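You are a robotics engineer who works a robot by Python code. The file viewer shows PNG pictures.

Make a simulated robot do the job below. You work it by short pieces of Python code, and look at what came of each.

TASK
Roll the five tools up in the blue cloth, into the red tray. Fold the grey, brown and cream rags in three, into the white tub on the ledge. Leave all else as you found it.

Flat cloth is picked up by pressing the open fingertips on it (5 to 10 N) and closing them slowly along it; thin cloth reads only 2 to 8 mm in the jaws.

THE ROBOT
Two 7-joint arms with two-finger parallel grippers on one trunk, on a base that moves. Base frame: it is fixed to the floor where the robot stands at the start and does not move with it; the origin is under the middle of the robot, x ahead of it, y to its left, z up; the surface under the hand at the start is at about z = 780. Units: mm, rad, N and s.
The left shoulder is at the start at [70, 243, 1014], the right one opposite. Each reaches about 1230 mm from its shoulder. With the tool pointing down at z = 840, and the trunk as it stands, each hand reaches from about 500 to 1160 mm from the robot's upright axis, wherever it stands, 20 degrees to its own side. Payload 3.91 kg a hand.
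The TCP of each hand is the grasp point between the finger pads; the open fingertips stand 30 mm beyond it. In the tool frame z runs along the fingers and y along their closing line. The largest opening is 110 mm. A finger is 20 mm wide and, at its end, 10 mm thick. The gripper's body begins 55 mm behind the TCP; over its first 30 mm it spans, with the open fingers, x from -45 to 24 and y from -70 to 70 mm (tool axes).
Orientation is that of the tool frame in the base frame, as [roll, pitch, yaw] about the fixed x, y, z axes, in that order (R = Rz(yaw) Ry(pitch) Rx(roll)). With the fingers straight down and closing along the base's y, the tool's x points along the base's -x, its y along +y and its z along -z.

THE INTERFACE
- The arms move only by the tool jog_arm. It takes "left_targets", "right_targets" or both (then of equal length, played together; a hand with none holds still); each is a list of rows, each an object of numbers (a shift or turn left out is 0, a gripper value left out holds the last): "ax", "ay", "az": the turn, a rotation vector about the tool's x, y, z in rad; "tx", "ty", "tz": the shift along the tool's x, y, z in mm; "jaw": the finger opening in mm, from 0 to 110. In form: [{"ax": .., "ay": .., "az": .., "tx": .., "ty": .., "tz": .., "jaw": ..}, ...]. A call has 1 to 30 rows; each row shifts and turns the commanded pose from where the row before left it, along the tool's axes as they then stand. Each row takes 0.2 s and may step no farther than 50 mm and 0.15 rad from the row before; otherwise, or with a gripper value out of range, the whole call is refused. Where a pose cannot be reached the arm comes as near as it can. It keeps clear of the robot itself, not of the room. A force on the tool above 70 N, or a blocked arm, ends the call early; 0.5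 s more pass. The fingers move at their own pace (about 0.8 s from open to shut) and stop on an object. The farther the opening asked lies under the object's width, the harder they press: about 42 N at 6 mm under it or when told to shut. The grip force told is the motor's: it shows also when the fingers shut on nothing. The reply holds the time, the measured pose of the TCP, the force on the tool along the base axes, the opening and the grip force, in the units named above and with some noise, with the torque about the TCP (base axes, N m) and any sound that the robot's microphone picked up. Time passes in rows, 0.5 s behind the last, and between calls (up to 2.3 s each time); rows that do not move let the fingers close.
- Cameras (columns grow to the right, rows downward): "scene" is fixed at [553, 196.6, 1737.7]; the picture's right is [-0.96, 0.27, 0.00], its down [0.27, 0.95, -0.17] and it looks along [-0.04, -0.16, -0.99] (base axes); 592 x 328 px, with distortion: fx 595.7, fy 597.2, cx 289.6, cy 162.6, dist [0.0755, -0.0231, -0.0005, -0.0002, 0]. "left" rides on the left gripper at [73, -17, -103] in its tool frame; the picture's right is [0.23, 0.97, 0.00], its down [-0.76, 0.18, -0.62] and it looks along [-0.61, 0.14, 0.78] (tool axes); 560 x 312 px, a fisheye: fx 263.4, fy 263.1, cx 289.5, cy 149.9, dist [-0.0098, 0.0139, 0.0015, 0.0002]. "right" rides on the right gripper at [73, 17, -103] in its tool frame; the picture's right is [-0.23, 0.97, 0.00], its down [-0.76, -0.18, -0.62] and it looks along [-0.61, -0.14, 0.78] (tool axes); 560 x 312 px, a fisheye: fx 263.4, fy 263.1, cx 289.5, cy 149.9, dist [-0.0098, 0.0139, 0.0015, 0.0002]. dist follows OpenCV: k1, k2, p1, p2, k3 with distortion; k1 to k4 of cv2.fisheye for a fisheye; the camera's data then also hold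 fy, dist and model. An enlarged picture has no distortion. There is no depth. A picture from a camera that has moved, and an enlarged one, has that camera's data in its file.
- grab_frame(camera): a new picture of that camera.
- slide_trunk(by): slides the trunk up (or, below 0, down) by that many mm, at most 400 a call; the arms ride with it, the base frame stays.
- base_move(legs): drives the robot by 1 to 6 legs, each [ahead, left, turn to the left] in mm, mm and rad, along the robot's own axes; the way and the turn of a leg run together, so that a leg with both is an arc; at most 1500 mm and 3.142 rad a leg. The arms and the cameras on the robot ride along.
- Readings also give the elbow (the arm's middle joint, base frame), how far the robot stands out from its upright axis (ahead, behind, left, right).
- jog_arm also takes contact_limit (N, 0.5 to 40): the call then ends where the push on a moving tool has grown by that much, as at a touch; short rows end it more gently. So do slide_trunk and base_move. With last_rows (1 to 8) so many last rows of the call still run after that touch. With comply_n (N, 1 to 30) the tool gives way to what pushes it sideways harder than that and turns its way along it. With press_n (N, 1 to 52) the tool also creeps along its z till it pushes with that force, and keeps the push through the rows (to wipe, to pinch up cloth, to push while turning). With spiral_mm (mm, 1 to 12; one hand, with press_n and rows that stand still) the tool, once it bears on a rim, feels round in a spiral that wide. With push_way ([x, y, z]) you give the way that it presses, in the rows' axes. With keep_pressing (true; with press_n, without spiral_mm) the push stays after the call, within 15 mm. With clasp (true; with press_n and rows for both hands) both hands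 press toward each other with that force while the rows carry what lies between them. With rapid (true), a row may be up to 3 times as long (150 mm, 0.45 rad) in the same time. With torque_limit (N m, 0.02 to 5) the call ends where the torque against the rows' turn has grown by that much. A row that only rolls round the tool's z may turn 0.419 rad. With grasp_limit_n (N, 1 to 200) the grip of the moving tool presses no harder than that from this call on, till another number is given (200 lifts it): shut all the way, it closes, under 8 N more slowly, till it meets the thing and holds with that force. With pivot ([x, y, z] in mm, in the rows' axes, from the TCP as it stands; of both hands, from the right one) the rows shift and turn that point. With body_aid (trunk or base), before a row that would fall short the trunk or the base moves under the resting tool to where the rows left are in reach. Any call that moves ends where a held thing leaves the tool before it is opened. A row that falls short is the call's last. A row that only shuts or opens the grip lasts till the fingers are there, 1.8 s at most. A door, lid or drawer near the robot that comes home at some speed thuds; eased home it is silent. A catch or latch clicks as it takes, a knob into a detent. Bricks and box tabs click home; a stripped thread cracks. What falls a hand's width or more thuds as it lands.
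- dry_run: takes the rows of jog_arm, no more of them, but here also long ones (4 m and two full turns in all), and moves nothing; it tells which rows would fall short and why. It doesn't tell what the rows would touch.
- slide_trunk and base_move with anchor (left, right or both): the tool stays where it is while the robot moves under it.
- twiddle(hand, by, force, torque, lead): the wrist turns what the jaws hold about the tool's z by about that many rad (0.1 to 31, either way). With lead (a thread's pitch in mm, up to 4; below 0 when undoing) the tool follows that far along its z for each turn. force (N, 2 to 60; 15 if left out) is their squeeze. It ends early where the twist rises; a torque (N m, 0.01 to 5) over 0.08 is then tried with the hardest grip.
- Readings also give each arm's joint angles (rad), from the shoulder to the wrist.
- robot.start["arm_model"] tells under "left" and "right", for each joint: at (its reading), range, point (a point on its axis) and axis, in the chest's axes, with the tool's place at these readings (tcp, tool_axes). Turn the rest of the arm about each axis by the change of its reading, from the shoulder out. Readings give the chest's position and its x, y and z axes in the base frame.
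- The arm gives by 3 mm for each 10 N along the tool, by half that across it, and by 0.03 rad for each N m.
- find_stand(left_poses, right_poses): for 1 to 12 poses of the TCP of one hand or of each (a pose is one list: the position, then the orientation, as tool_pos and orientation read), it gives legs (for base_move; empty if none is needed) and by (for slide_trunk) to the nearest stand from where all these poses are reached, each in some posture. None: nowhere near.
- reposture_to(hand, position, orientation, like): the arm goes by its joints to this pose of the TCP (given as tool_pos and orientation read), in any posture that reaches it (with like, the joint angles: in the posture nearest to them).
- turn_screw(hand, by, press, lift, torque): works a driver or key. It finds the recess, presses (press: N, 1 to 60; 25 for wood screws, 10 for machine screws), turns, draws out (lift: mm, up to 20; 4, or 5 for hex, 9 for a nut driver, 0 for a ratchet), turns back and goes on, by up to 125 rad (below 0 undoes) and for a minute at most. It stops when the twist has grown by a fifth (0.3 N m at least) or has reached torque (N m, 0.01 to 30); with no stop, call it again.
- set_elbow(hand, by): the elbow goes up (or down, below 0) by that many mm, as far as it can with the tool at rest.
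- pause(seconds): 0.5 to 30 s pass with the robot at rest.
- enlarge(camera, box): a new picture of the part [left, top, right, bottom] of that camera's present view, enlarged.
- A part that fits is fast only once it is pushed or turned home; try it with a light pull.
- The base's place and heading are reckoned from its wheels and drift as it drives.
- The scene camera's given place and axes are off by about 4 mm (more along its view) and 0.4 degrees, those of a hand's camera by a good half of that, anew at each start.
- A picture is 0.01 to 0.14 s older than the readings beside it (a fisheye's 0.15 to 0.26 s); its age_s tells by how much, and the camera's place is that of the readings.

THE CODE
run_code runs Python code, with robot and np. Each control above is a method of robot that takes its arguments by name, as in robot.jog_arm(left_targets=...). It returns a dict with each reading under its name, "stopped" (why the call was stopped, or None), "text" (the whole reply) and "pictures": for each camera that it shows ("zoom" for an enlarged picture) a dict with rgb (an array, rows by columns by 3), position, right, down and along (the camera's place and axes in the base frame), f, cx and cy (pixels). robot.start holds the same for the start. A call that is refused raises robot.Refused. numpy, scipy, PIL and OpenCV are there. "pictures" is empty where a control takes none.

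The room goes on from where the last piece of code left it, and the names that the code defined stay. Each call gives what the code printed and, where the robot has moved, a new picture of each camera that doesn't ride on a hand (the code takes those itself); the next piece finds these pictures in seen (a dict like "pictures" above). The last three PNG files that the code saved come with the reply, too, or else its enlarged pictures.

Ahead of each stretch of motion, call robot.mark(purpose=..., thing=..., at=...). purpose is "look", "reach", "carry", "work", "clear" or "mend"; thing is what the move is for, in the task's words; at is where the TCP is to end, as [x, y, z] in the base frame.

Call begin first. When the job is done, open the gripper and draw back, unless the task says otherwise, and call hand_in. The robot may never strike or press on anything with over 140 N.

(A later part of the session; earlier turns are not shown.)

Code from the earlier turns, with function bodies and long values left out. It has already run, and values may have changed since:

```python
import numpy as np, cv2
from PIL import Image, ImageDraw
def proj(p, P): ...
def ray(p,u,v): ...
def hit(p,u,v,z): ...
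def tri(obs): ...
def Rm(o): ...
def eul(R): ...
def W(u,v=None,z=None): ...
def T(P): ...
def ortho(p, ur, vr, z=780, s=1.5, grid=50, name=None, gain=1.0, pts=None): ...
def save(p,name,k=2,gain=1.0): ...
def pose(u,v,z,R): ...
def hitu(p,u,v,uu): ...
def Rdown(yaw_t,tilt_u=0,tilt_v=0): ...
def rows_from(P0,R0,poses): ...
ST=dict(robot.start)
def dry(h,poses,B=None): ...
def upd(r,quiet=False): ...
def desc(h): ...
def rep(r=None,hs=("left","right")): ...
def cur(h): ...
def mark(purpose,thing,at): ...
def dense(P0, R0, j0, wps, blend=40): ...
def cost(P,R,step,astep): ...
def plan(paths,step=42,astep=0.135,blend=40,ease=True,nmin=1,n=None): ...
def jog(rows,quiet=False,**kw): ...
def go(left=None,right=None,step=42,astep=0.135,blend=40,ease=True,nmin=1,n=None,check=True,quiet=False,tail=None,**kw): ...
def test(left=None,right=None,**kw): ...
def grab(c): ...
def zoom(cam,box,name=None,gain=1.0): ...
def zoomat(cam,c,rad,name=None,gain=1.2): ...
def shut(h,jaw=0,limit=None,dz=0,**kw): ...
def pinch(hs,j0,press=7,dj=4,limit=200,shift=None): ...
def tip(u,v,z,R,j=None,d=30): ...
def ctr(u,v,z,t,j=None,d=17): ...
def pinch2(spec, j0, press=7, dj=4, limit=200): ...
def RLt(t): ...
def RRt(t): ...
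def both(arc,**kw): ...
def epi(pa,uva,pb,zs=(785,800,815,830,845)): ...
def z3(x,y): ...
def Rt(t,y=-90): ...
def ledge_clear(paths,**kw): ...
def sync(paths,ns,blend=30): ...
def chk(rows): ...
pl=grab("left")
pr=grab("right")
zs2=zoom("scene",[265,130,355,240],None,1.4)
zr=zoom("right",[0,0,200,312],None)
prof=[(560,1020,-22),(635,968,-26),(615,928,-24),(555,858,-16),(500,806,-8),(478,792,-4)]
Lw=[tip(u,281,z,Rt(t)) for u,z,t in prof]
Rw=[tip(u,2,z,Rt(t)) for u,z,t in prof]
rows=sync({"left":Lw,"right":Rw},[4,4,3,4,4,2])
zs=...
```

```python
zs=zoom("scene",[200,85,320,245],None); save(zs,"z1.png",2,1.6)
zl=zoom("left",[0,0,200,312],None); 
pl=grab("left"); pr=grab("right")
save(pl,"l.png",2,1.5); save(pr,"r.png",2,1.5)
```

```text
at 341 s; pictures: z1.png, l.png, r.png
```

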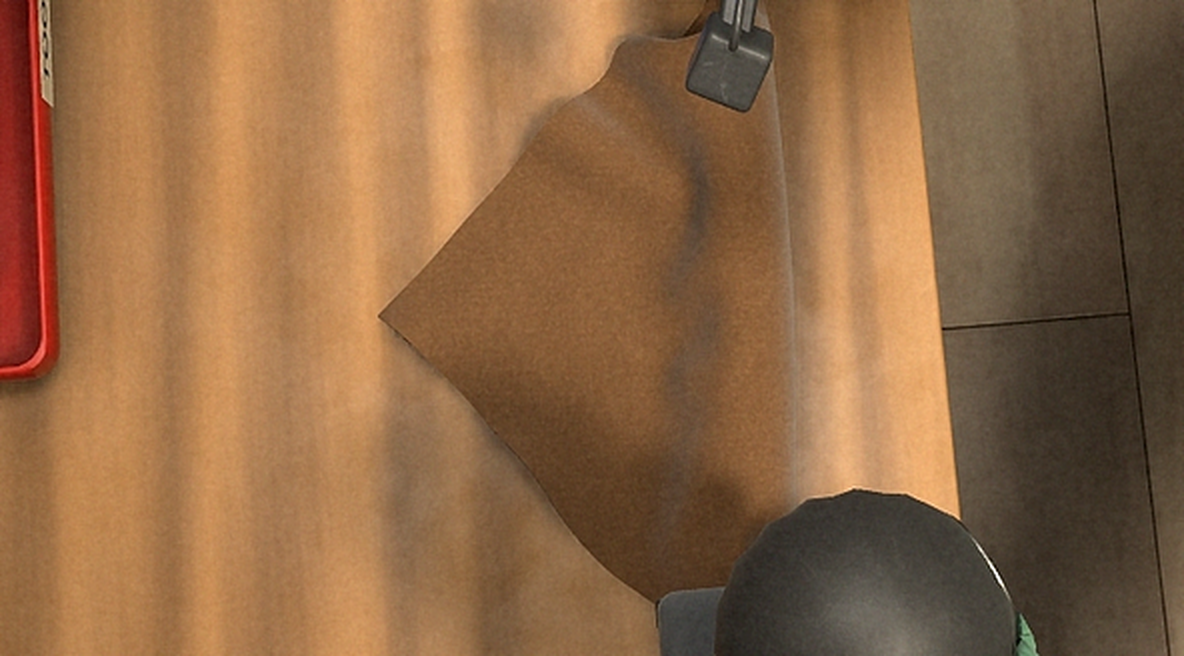

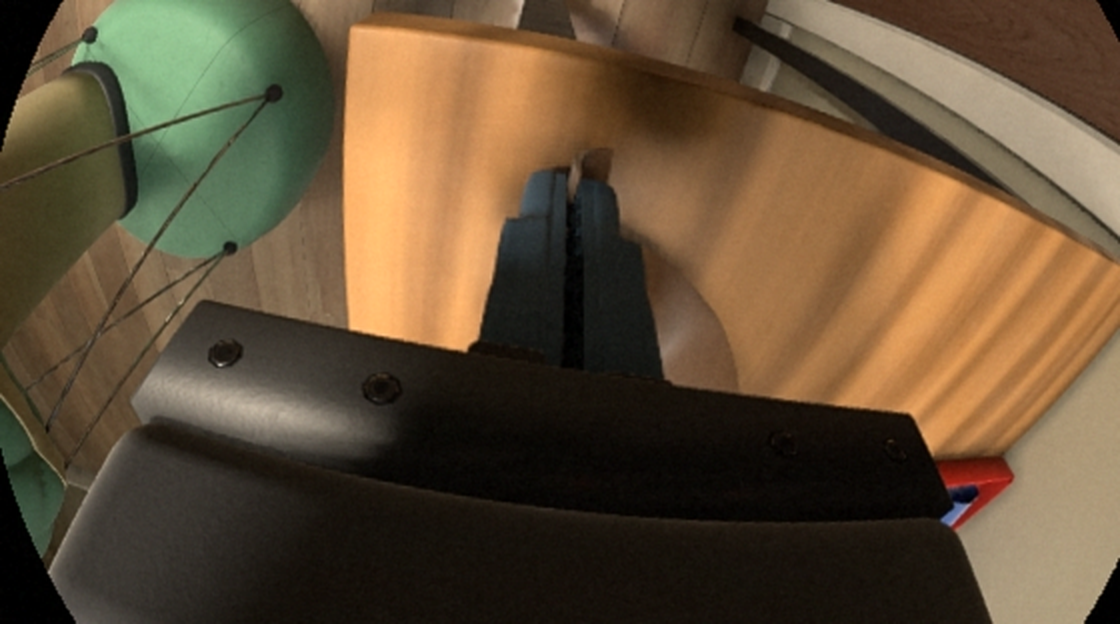

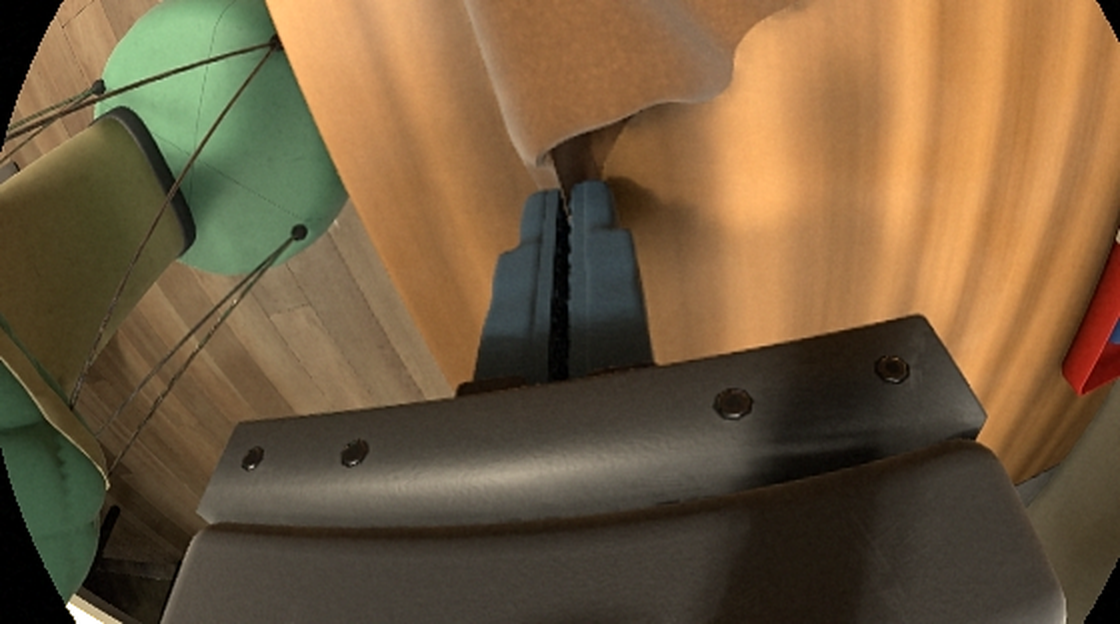

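```python
mark("reach","brown rag",(603,125,812))
RB=Rdown(-47)
jog({"right":[dict(jaw=26)]},quiet=True)
go(right=[tip(490,-2,835,Rt(-3),28),tip(560,60,850,Rdown(-68),28),tip(603,125,822,RB,28)],step=32,blend=30)
pr=grab("right"); save(pr,"r.png",2,1.4)
zr=zoomat("right",(595,130,782),60,None); save(zr,"z1.png",1.6,1.5)
ortho(zr,(540,660),(70,190),z=782,s=6,grid=10,name="o.png",gain=1.5)
```

```text
t= 344.1 stopped: None ["right joints allow a turn about the tool's z of: [4.014, -1.92]"]
   R uvz=[602.0, 125.4, 852.0] z=[0.0, -0.01, -1.0] x=[-0.68, 0.73, -0.01] jaw=29.2 gf=0.0 F=[-0.4, 1.0, -0.2] q=[1.71, 0.25, -1.67, 1.67, -1.45, 1.49, -0.93] elb=[467.0, -360.0, 1086.0]
at 344 s; pictures: scene, r.png, z1.png, o.png
```

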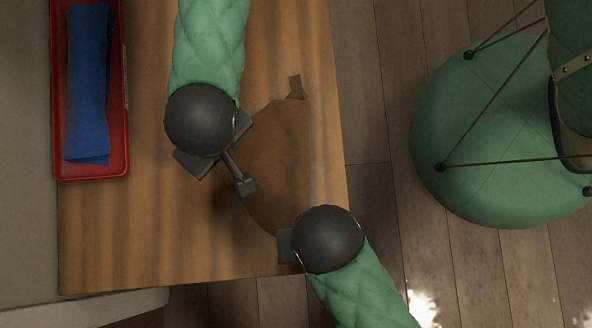

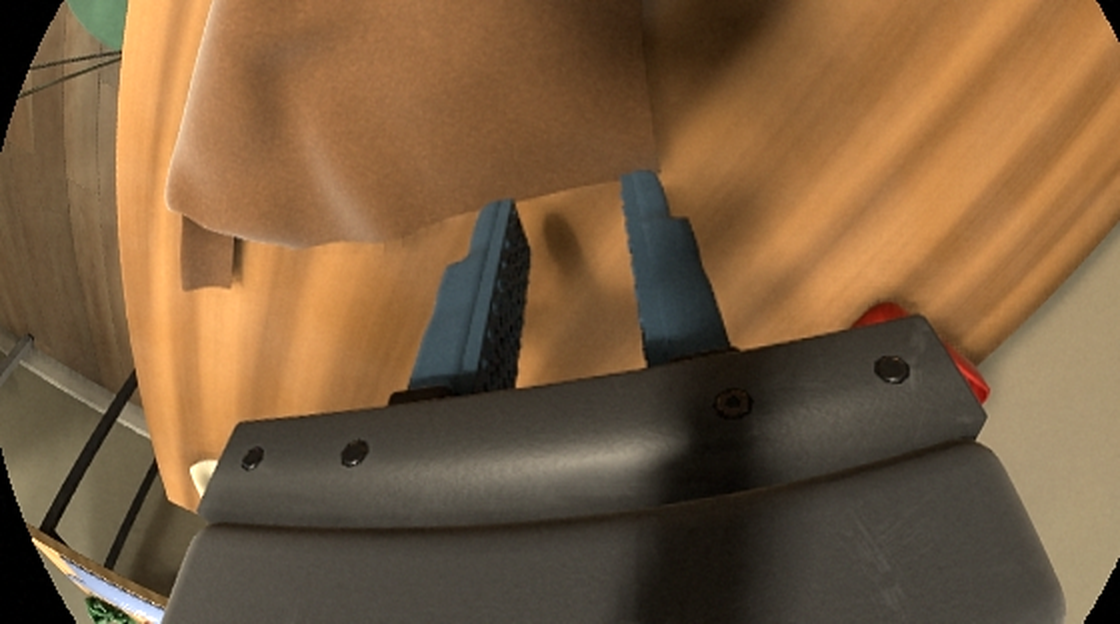

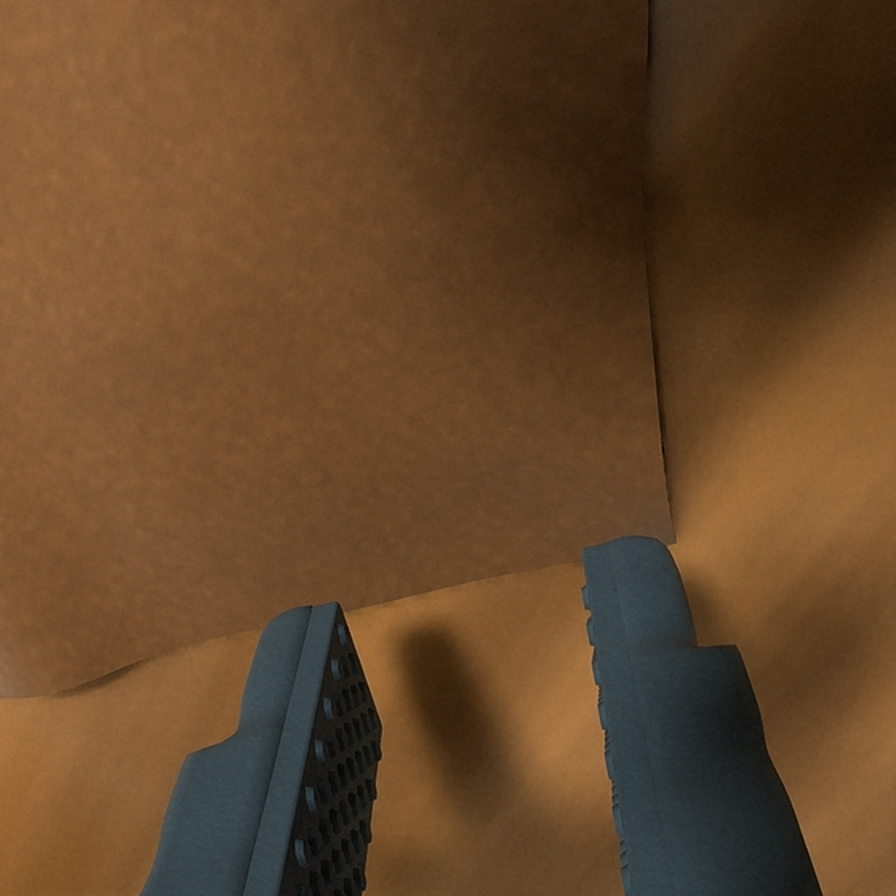

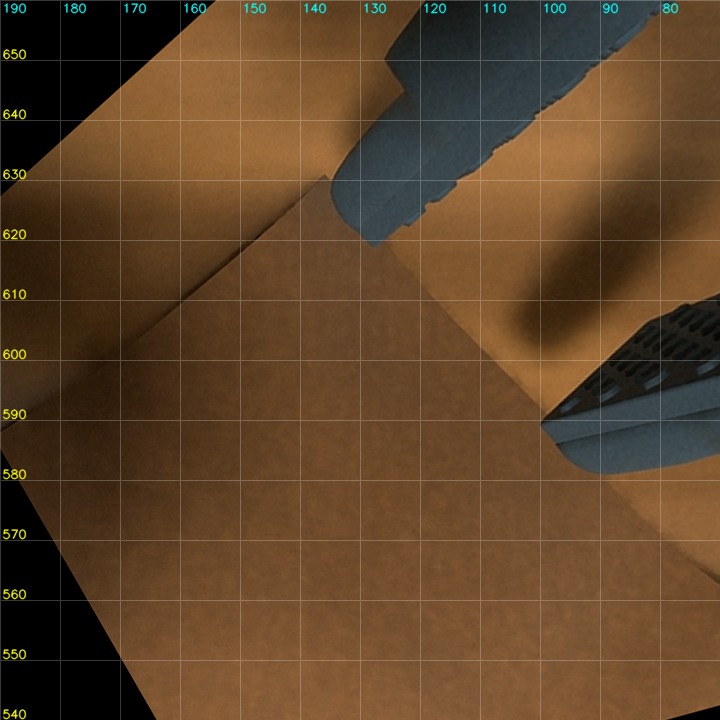

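```python
RB=Rdown(-48)
go(right=[tip(605.7,134.8,784,RB,28)],step=18)
if not ST["stopped"]:
    pinch2({"right":0},j0=28,dj=4)
Lw=[tip(515,281,865,Rdown(-70,0,-8)),tip(600,281,975,Rdown(-35,0,-12)),tip(665,281,1035,Rdown(-10,0,-15))]
Rw=[tip(612,112,865,Rdown(-60,0,-8)),tip(640,85,975,Rdown(-80,0,-20)),tip(665,76,1035,Rdown(-90,0,-24))]
print(ledge_clear({"left":Lw,"right":Rw},blend=10))
rows=sync({"left":Lw,"right":Rw},[5,5,5]); chk(rows)
```

```text
t= 345.7 stopped: None ["right joints allow a turn about the tool's z of: [4.363, -1.92]"]
   R uvz=[605.6, 134.9, 813.4] z=[-0.0, 0.0, -1.0] x=[-0.67, 0.74, 0.0] jaw=26.4 gf=0.4 F=[-0.5, 0.5, 1.1] q=[1.67, 0.23, -1.7, 1.65, -1.49, 1.45, -0.91] elb=[471.0, -351.0, 1062.0]
t= 348.7 stopped: None ["right joints allow a turn about the tool's z of: [4.363, -1.92]"]
   R uvz=[605.6, 135.0, 813.1] z=[-0.0, 0.0, -1.0] x=[-0.67, 0.74, 0.01] jaw=8.0 gf=27.1 F=[-1.0, 0.1, 7.3] q=[1.67, 0.23, -1.7, 1.64, -1.49, 1.45, -0.92] elb=[471.0, -351.0, 1061.0]
{'left': (np.float64(172.2), [695.0, 332.0, 1130.0], (-45, 60, -55)), 'right': (np.float64(26.7), [685.0, 32.0, 1135.0], (-45, 60, -55))}
left 15 max step 30.9 max turn 0.123
right 15 max step 25.3 max turn 0.081
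every row is in reach
at 349 s; pictures: scene
```

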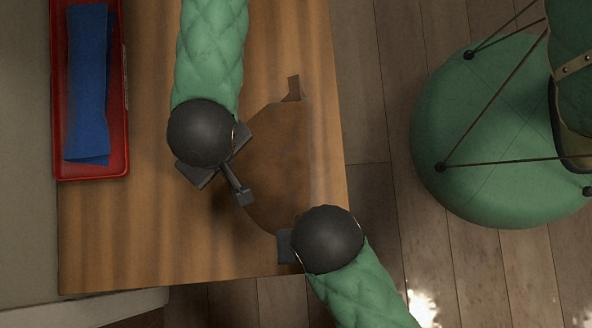

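```python
zr=zoomat("right",(603,135,785),38,None); save(zr,"z1.png",1.8,1.7)
pr=grab("right"); save(pr,"r.png",2,1.4)
zs=zoom("scene",[200,65,330,245],None); save(zs,"z2.png",2,1.6)
```

```text
at 349 s; pictures: z1.png, r.png, z2.png
```

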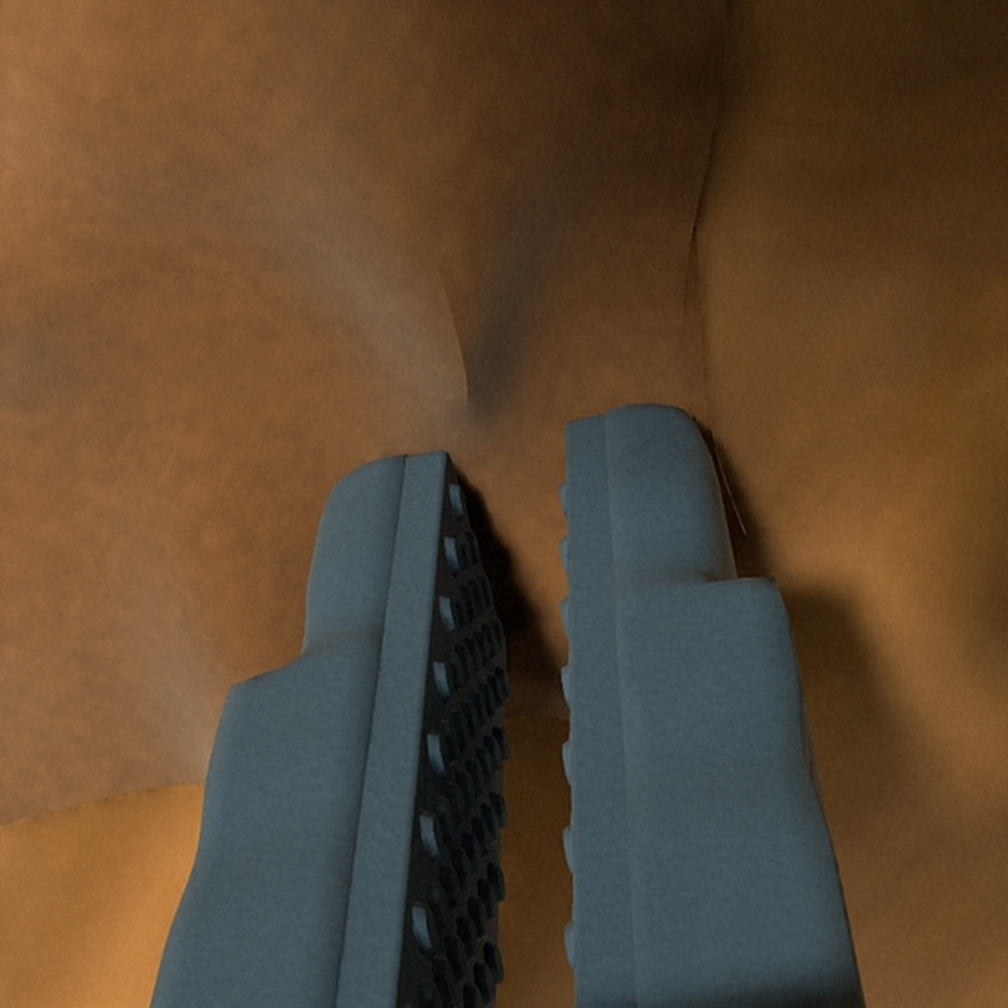

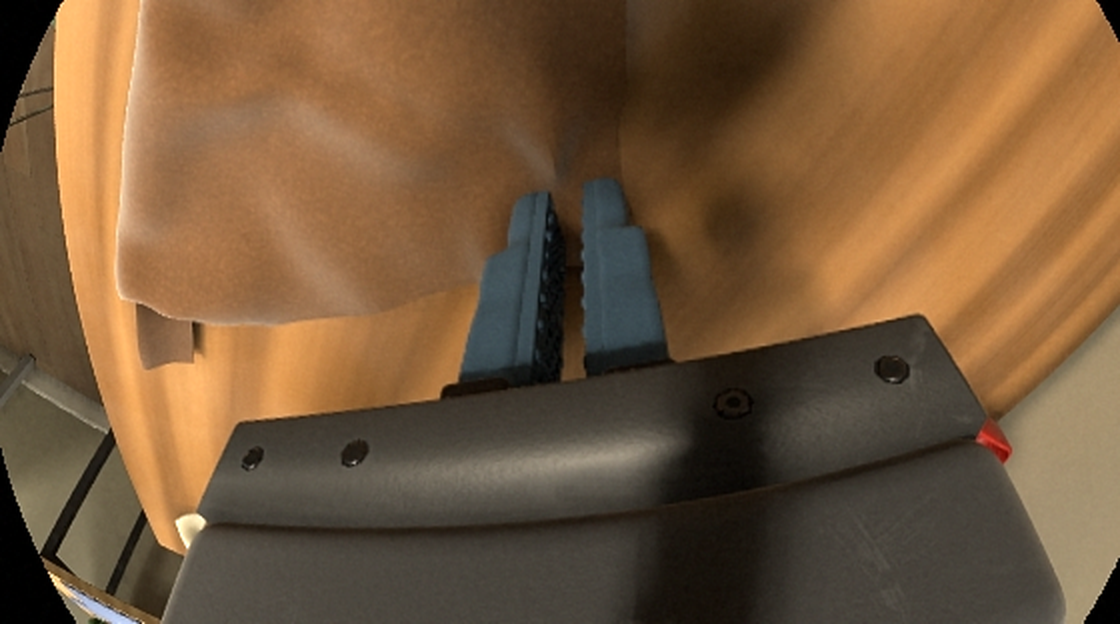

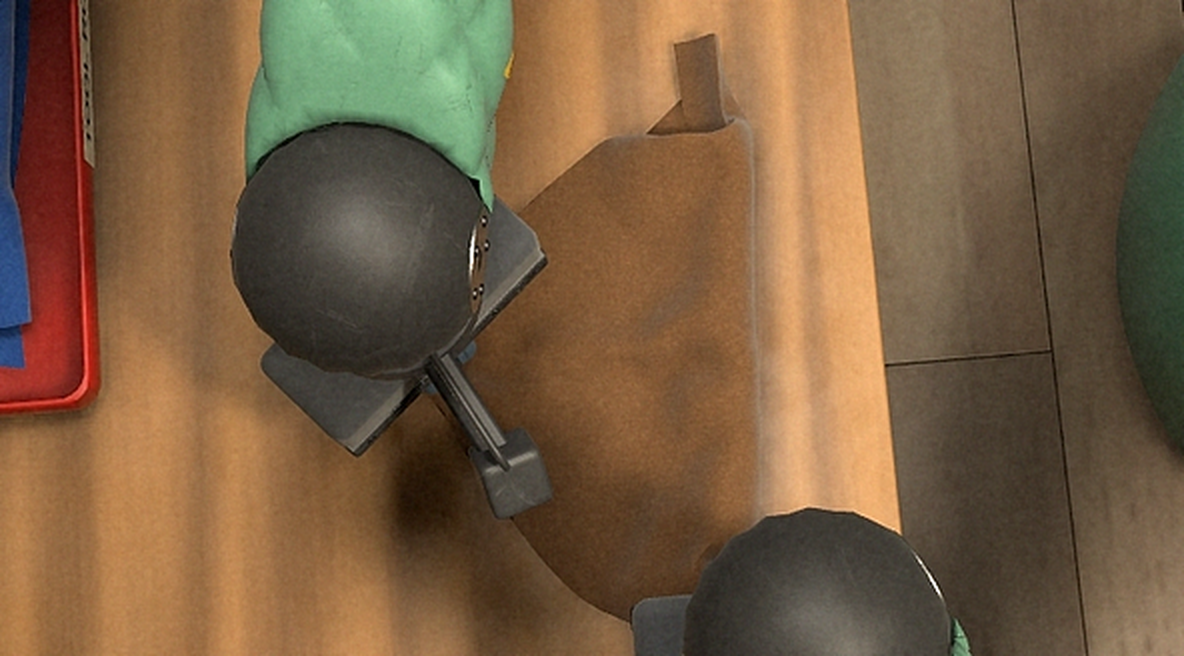

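```python
mark("carry","brown rag",(604,132,850))
go(right=[tip(603,133,820,RB)],step=12)
zr=zoomat("right",(603,135,800),50,None); save(zr,"z1.png",1.8,1.7)
pr=grab("right"); save(pr,"r.png",2,1.4)
```

```text
t= 350.0 stopped: None ["right joints allow a turn about the tool's z of: [4.363, -2.094]"]
   R uvz=[603.2, 132.9, 847.2] z=[0.0, 0.0, -1.0] x=[-0.67, 0.74, -0.0] jaw=1.8 gf=42.1 F=[-0.5, 0.4, 0.0] q=[1.7, 0.24, -1.67, 1.66, -1.46, 1.49, -0.91] elb=[469.0, -355.0, 1079.0]
at 350 s; pictures: scene, z1.png, r.png
```

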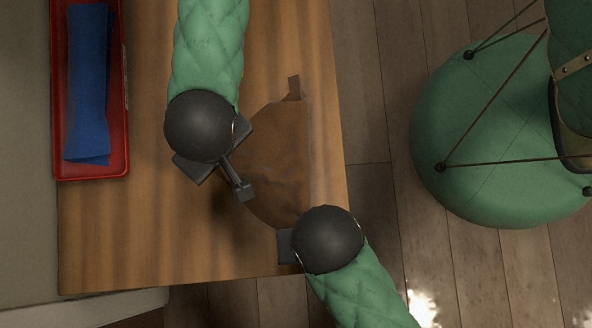

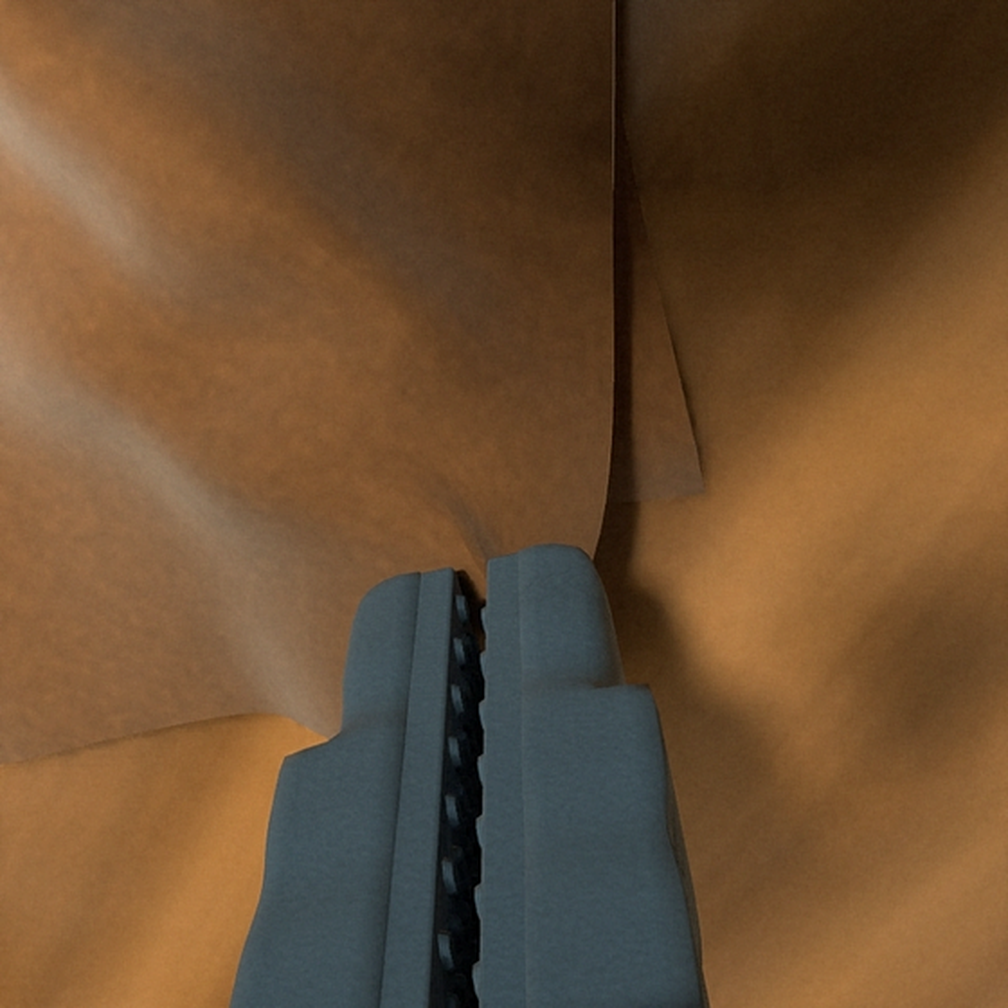

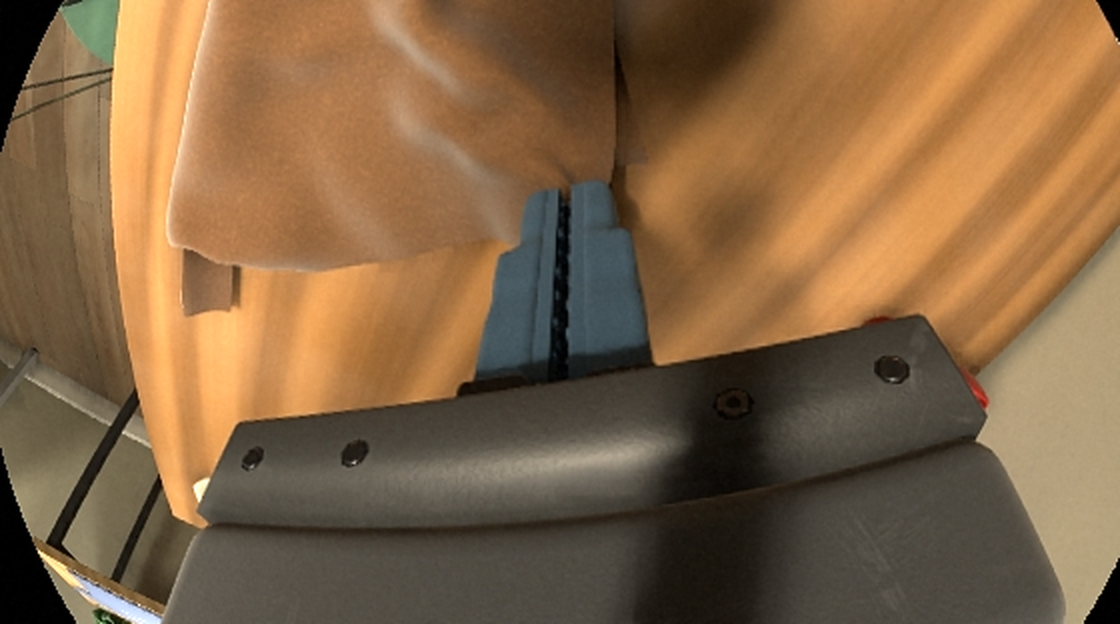

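```python
Lw=[tip(515,281,875,Rdown(-70,0,-8)),tip(600,281,975,Rdown(-35,0,-12)),tip(665,281,1035,Rdown(-10,0,-15))]
Rw=[tip(610,114,885,Rdown(-60,0,-8)),tip(640,88,975,Rdown(-80,0,-20)),tip(665,80,1035,Rdown(-90,0,-24))]
rows=sync({"left":Lw,"right":Rw},[5,5,5])
if chk(rows):
    mark("carry","brown rag",(653,80,1062))
    jog(rows)
pl=grab("left"); pr=grab("right")
save(pl,"l.png",1.6,1.4); save(pr,"r.png",1.6,1.4)
zs=zoom("scene",[80,40,260,260],None); save(zs,"z2.png",2,1.4)
```

```text
left 15 max step 28.6 max turn 0.123
right 15 max step 20.8 max turn 0.081
every row is in reach
t= 353.7 stopped: None ["left joints allow a turn about the tool's z of: [3.665, -2.269]", "right joints allow a turn about the tool's z of: [3.142, -2.618]"]
   L uvz=[656.1, 279.9, 1064.4] z=[0.26, -0.0, -0.96] x=[-0.95, 0.17, -0.26] jaw=2.2 gf=41.9 F=[-0.4, -1.7, -0.5] q=[1.71, 0.93, -1.28, 1.84, 1.53, -1.77, 0.73] elb=[299.0, 638.0, 1073.0]
   R uvz=[652.2, 80.0, 1062.9] z=[0.41, 0.0, -0.91] x=[0.0, 1.0, 0.0] jaw=1.8 gf=42.5 F=[-0.5, 2.1, 0.1] q=[1.96, 0.33, -1.61, 1.7, -1.62, 1.52, -0.21] elb=[423.0, -403.0, 1210.0]
at 355 s; pictures: scene, l.png, r.png, z2.png
```

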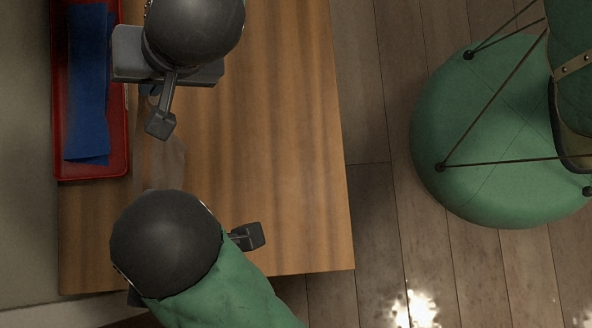

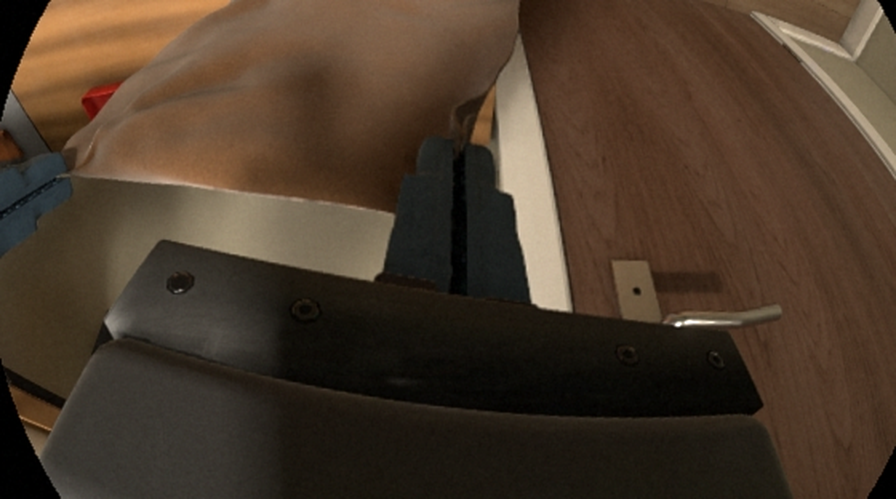

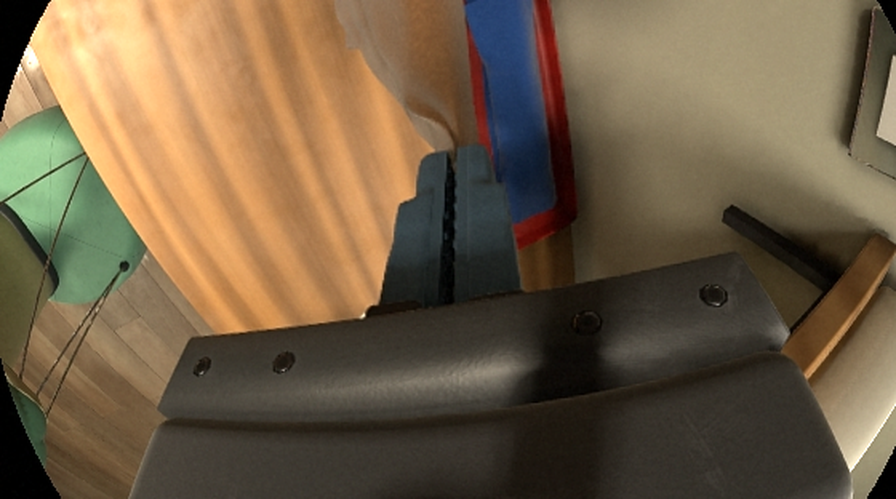

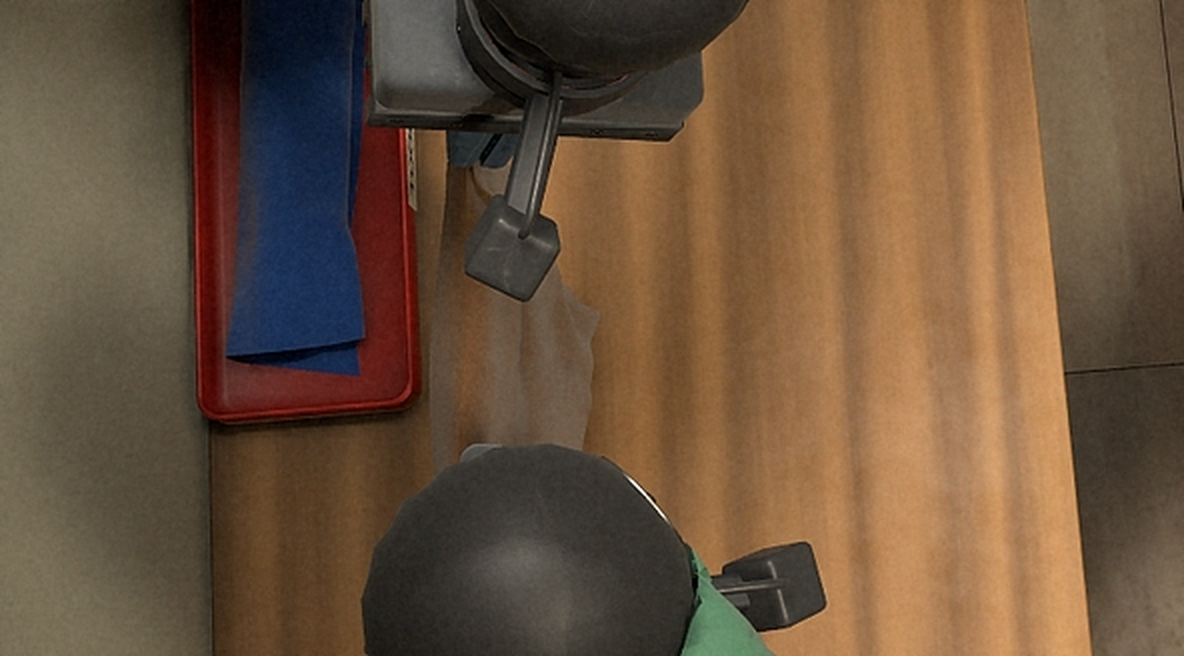

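```python
prof=[(708,1018,-32),(688,988,-30),(600,892,-18),(522,812,-6),(486,791,0)]
Lw=[tip(u,279-k*0,z,Rdown(-10,0,t*0.5)) for k,(u,z,t) in enumerate(prof)]; Rw=[tip(u,82,z,Rt(t)) for u,z,t in prof]
print(ledge_clear({"left":Lw,"right":Rw},blend=10))
rows=sync({"left":Lw,"right":Rw},[4,3,6,5,3])
if chk(rows):
    mark("carry","brown rag",(486,82,821))
    jog(rows)
    zs=zoom("scene",[130,60,350,280],None); save(zs,"z1.png",2,1.4)
    ortho(zs,(420,760),(20,330),z=782,s=2.8,grid=20,name="o.png",gain=1.4)
    pl=grab("left"); save(pl,"l.png",2,1.4)
```

```text
{'left': (np.float64(133.2), [734.0, 330.0, 1111.0], (-45, 60, -55)), 'right': (np.float64(29.8), [684.0, 35.0, 1138.0], (-45, 60, -55))}
left 21 max step 23.8 max turn 0.021
right 21 max step 23.3 max turn 0.042
every row is in reach
t= 360.5 stopped: None ["left joints allow a turn about the tool's z of: [3.84, -2.094]", "right joints allow a turn about the tool's z of: [2.967, -2.967]"]
   L uvz=[485.0, 280.2, 821.8] z=[-0.0, -0.0, -1.0] x=[-0.98, 0.18, 0.0] jaw=2.2 gf=42.4 F=[0.1, -1.5, 0.6] q=[1.43, 1.14, -1.4, 2.22, 1.54, -1.64, 0.91] elb=[213.0, 702.0, 987.0]
   R uvz=[484.7, 81.4, 821.5] z=[-0.01, -0.01, -1.0] x=[-0.0, 1.0, -0.01] jaw=1.8 gf=42.5 F=[-0.6, 2.0, 1.2] q=[1.7, 0.35, -1.71, 1.98, -1.5, 1.44, 0.02] elb=[453.0, -416.0, 1082.0]
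at 360 s; pictures: scene, z1.png, o.png, l.png
```

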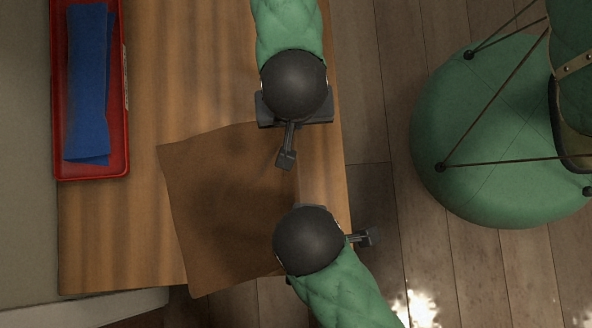

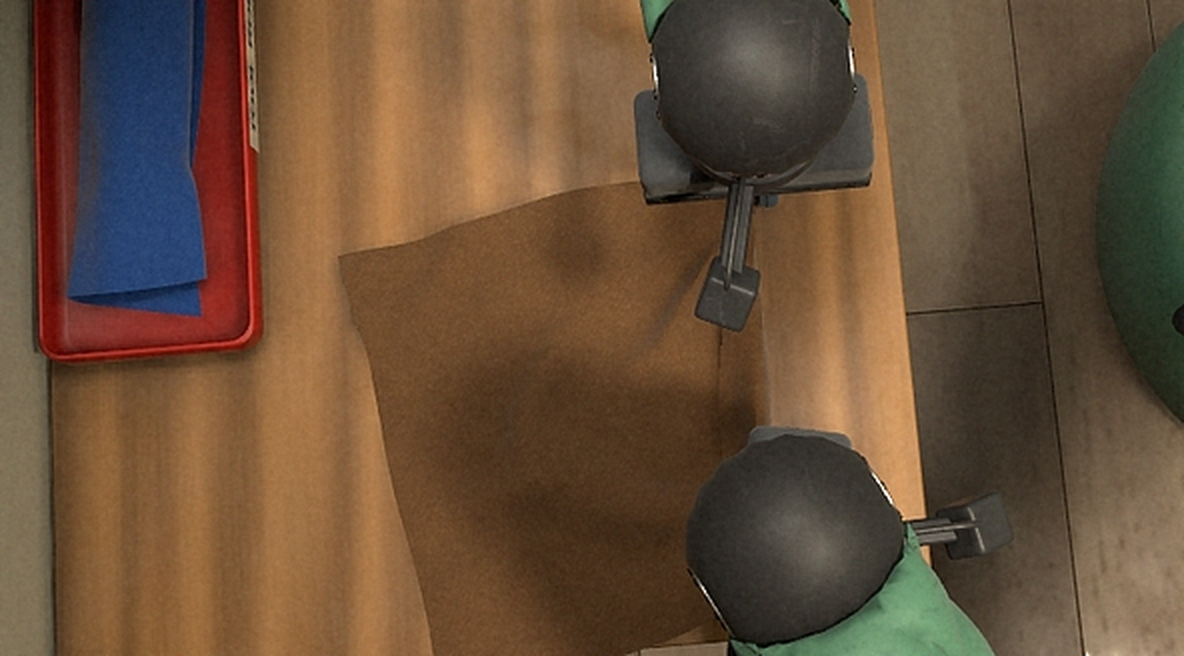

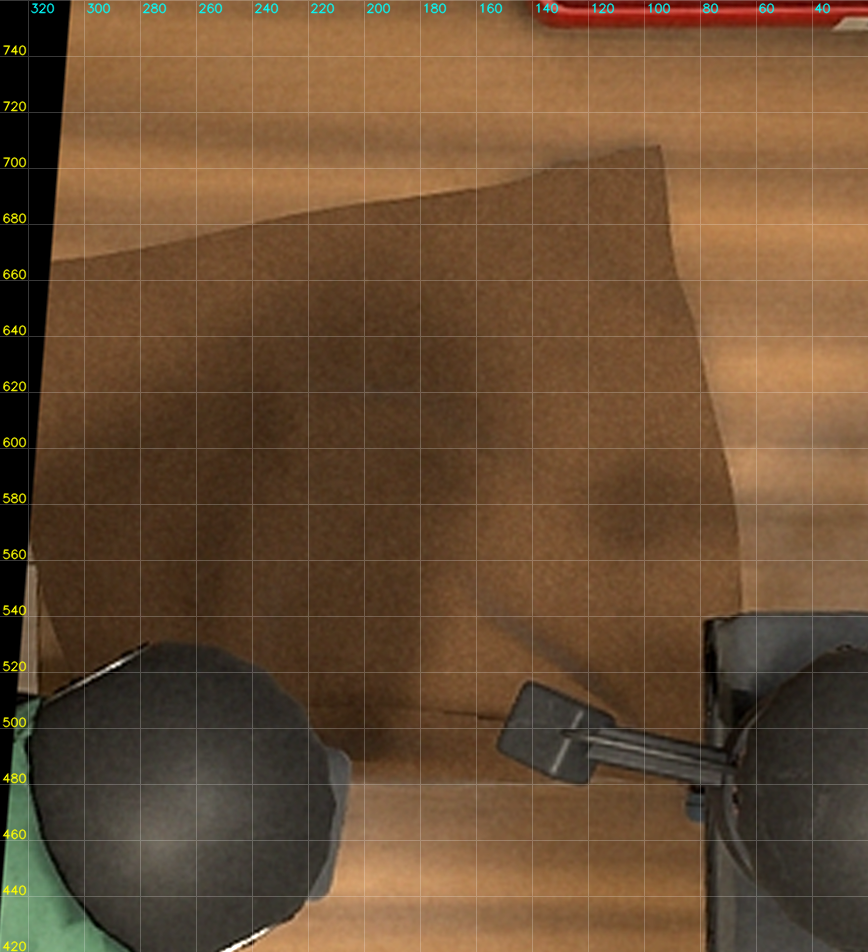

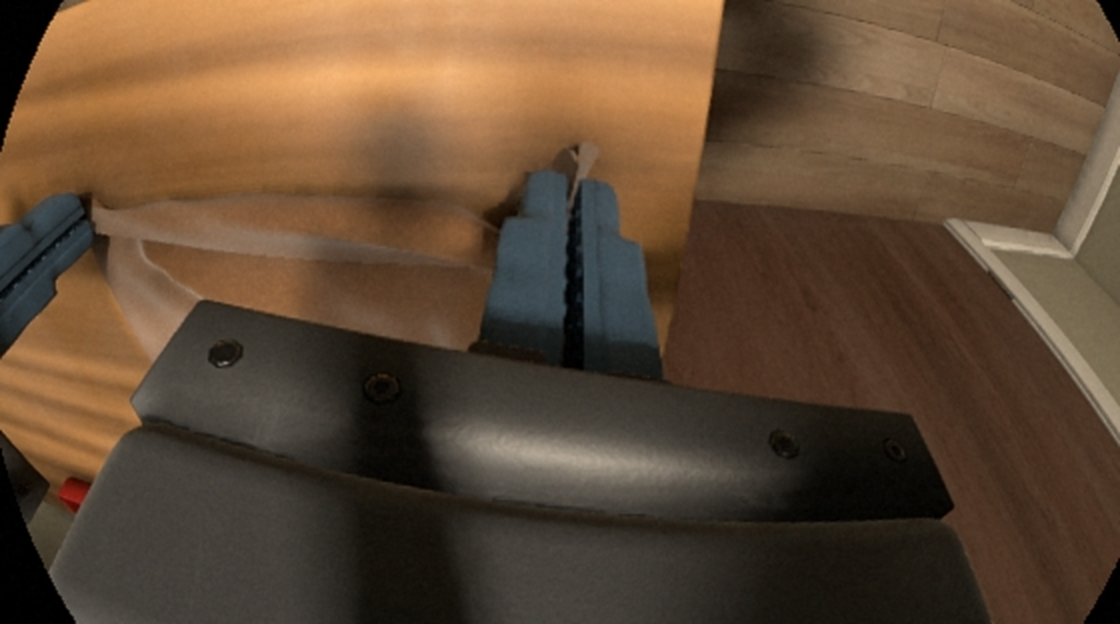

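```python
Lw=[tip(478,252,791,Rdown(-15)),tip(474,222,789,Rdown(-20))]; Rw=[tip(460,55,791,Rdown(-95)),tip(438,28,789,Rdown(-100))]
rows=sync({"left":Lw,"right":Rw},[3,4])
if chk(rows):
    mark("carry","brown rag",(438,28,819))
    jog(rows)
    zs=zoom("scene",[130,40,370,300],None); save(zs,"z1.png",2,1.4)
    ortho(zs,(400,740),(-20,330),z=782,s=2.8,grid=20,name="o.png",gain=1.4)
```

```text
left 7 max step 10.4 max turn 0.027
right 7 max step 13.1 max turn 0.03
every row is in reach
t= 362.3 stopped: None ["left joints allow a turn about the tool's z of: [3.84, -2.094]", "right joints allow a turn about the tool's z of: [2.793, -3.142]"]
   L uvz=[474.6, 222.6, 819.6] z=[-0.0, -0.0, -1.0] x=[-0.94, 0.33, 0.0] jaw=2.2 gf=42.2 F=[-0.3, -0.8, 1.9] q=[1.42, 1.04, -1.4, 2.24, 1.53, -1.65, 0.87] elb=[256.0, 674.0, 978.0]
   R uvz=[438.6, 28.2, 819.3] z=[-0.0, 0.01, -1.0] x=[0.18, 0.98, 0.01] jaw=1.8 gf=41.9 F=[0.0, 2.0, 1.6] q=[1.71, 0.46, -1.72, 2.14, -1.52, 1.43, 0.26] elb=[433.0, -472.0, 1080.0]
at 362 s; pictures: scene, z1.png, o.png
```

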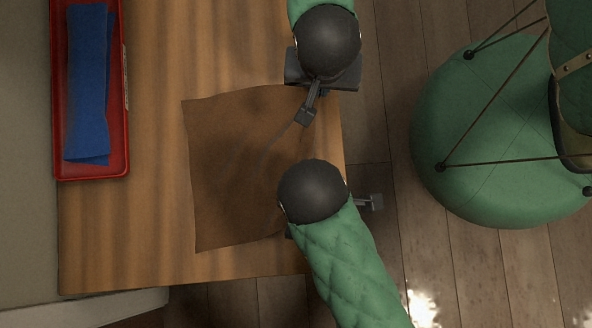

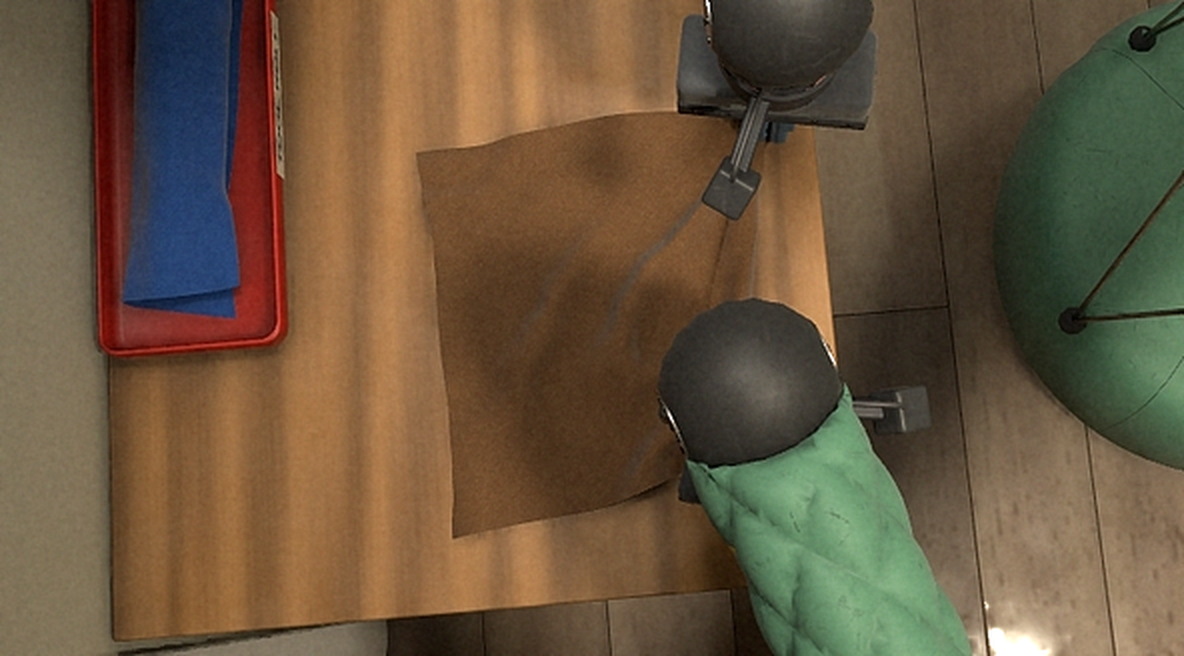

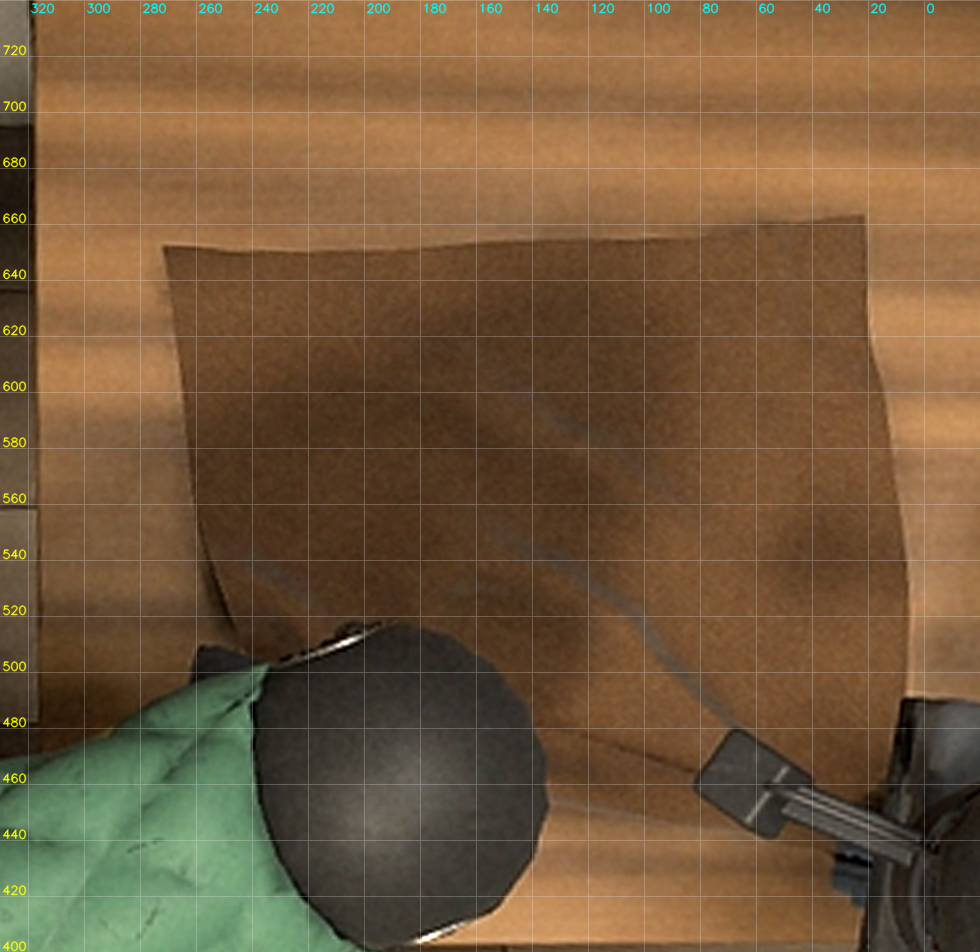

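```python
mark("reach","brown rag",(580,245,812))
jog({"left":[dict(jaw=28)],"right":[dict(jaw=28)]},quiet=True)
Lw=[tip(474,224,830,Rdown(-28),30),tip(535,238,845,Rdown(-62),30),tip(576,247,822,Rdown(-87),30)]
Rw=[tip(440,28,830,Rdown(-99),30),tip(525,28,845,Rdown(-92),30),tip(585,30,822,Rdown(-87),30)]
rows=sync({"left":Lw,"right":Rw},[2,5,4])
if chk(rows): jog(rows)
pl=grab("left"); pr=grab("right"); ps=grab("scene")
zl=zoom("left",[0,0,200,312],None); zr=zoom("right",[0,0,200,312],None)
a=ortho(pl,(420,700),(170,320),z=782,s=3,grid=10,gain=1.5)
b=ortho(pr,(420,700),(-40,110),z=782,s=3,grid=10,gain=1.5)
Image.fromarray(np.hstack([a,b])).save("o.png")
zs=zoom("scene",[130,40,370,300],None); save(zs,"z1.png",2,1.4)
```

```text
left 11 max step 25.4 max turn 0.119
right 11 max step 26.0 max turn 0.024
every row is in reach
t= 365.7 stopped: None ["left joints allow a turn about the tool's z of: [2.443, -3.491]", "right joints allow a turn about the tool's z of: [3.316, -2.618]"]
   L uvz=[576.2, 247.9, 851.4] z=[0.0, 0.0, -1.0] x=[-0.05, 1.0, 0.0] jaw=31.2 gf=0.0 F=[-0.2, -0.6, -0.2] q=[1.46, 0.98, -1.37, 2.02, 1.55, -1.69, -0.48] elb=[283.0, 654.0, 989.0]
   R uvz=[585.3, 30.9, 851.4] z=[-0.0, -0.01, -1.0] x=[-0.05, 1.0, -0.01] jaw=30.8 gf=0.0 F=[-0.5, 0.6, -0.1] q=[1.72, 0.42, -1.69, 1.82, -1.46, 1.49, -0.25] elb=[440.0, -451.0, 1088.0]
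at 366 s; pictures: scene, o.png, z1.png
```

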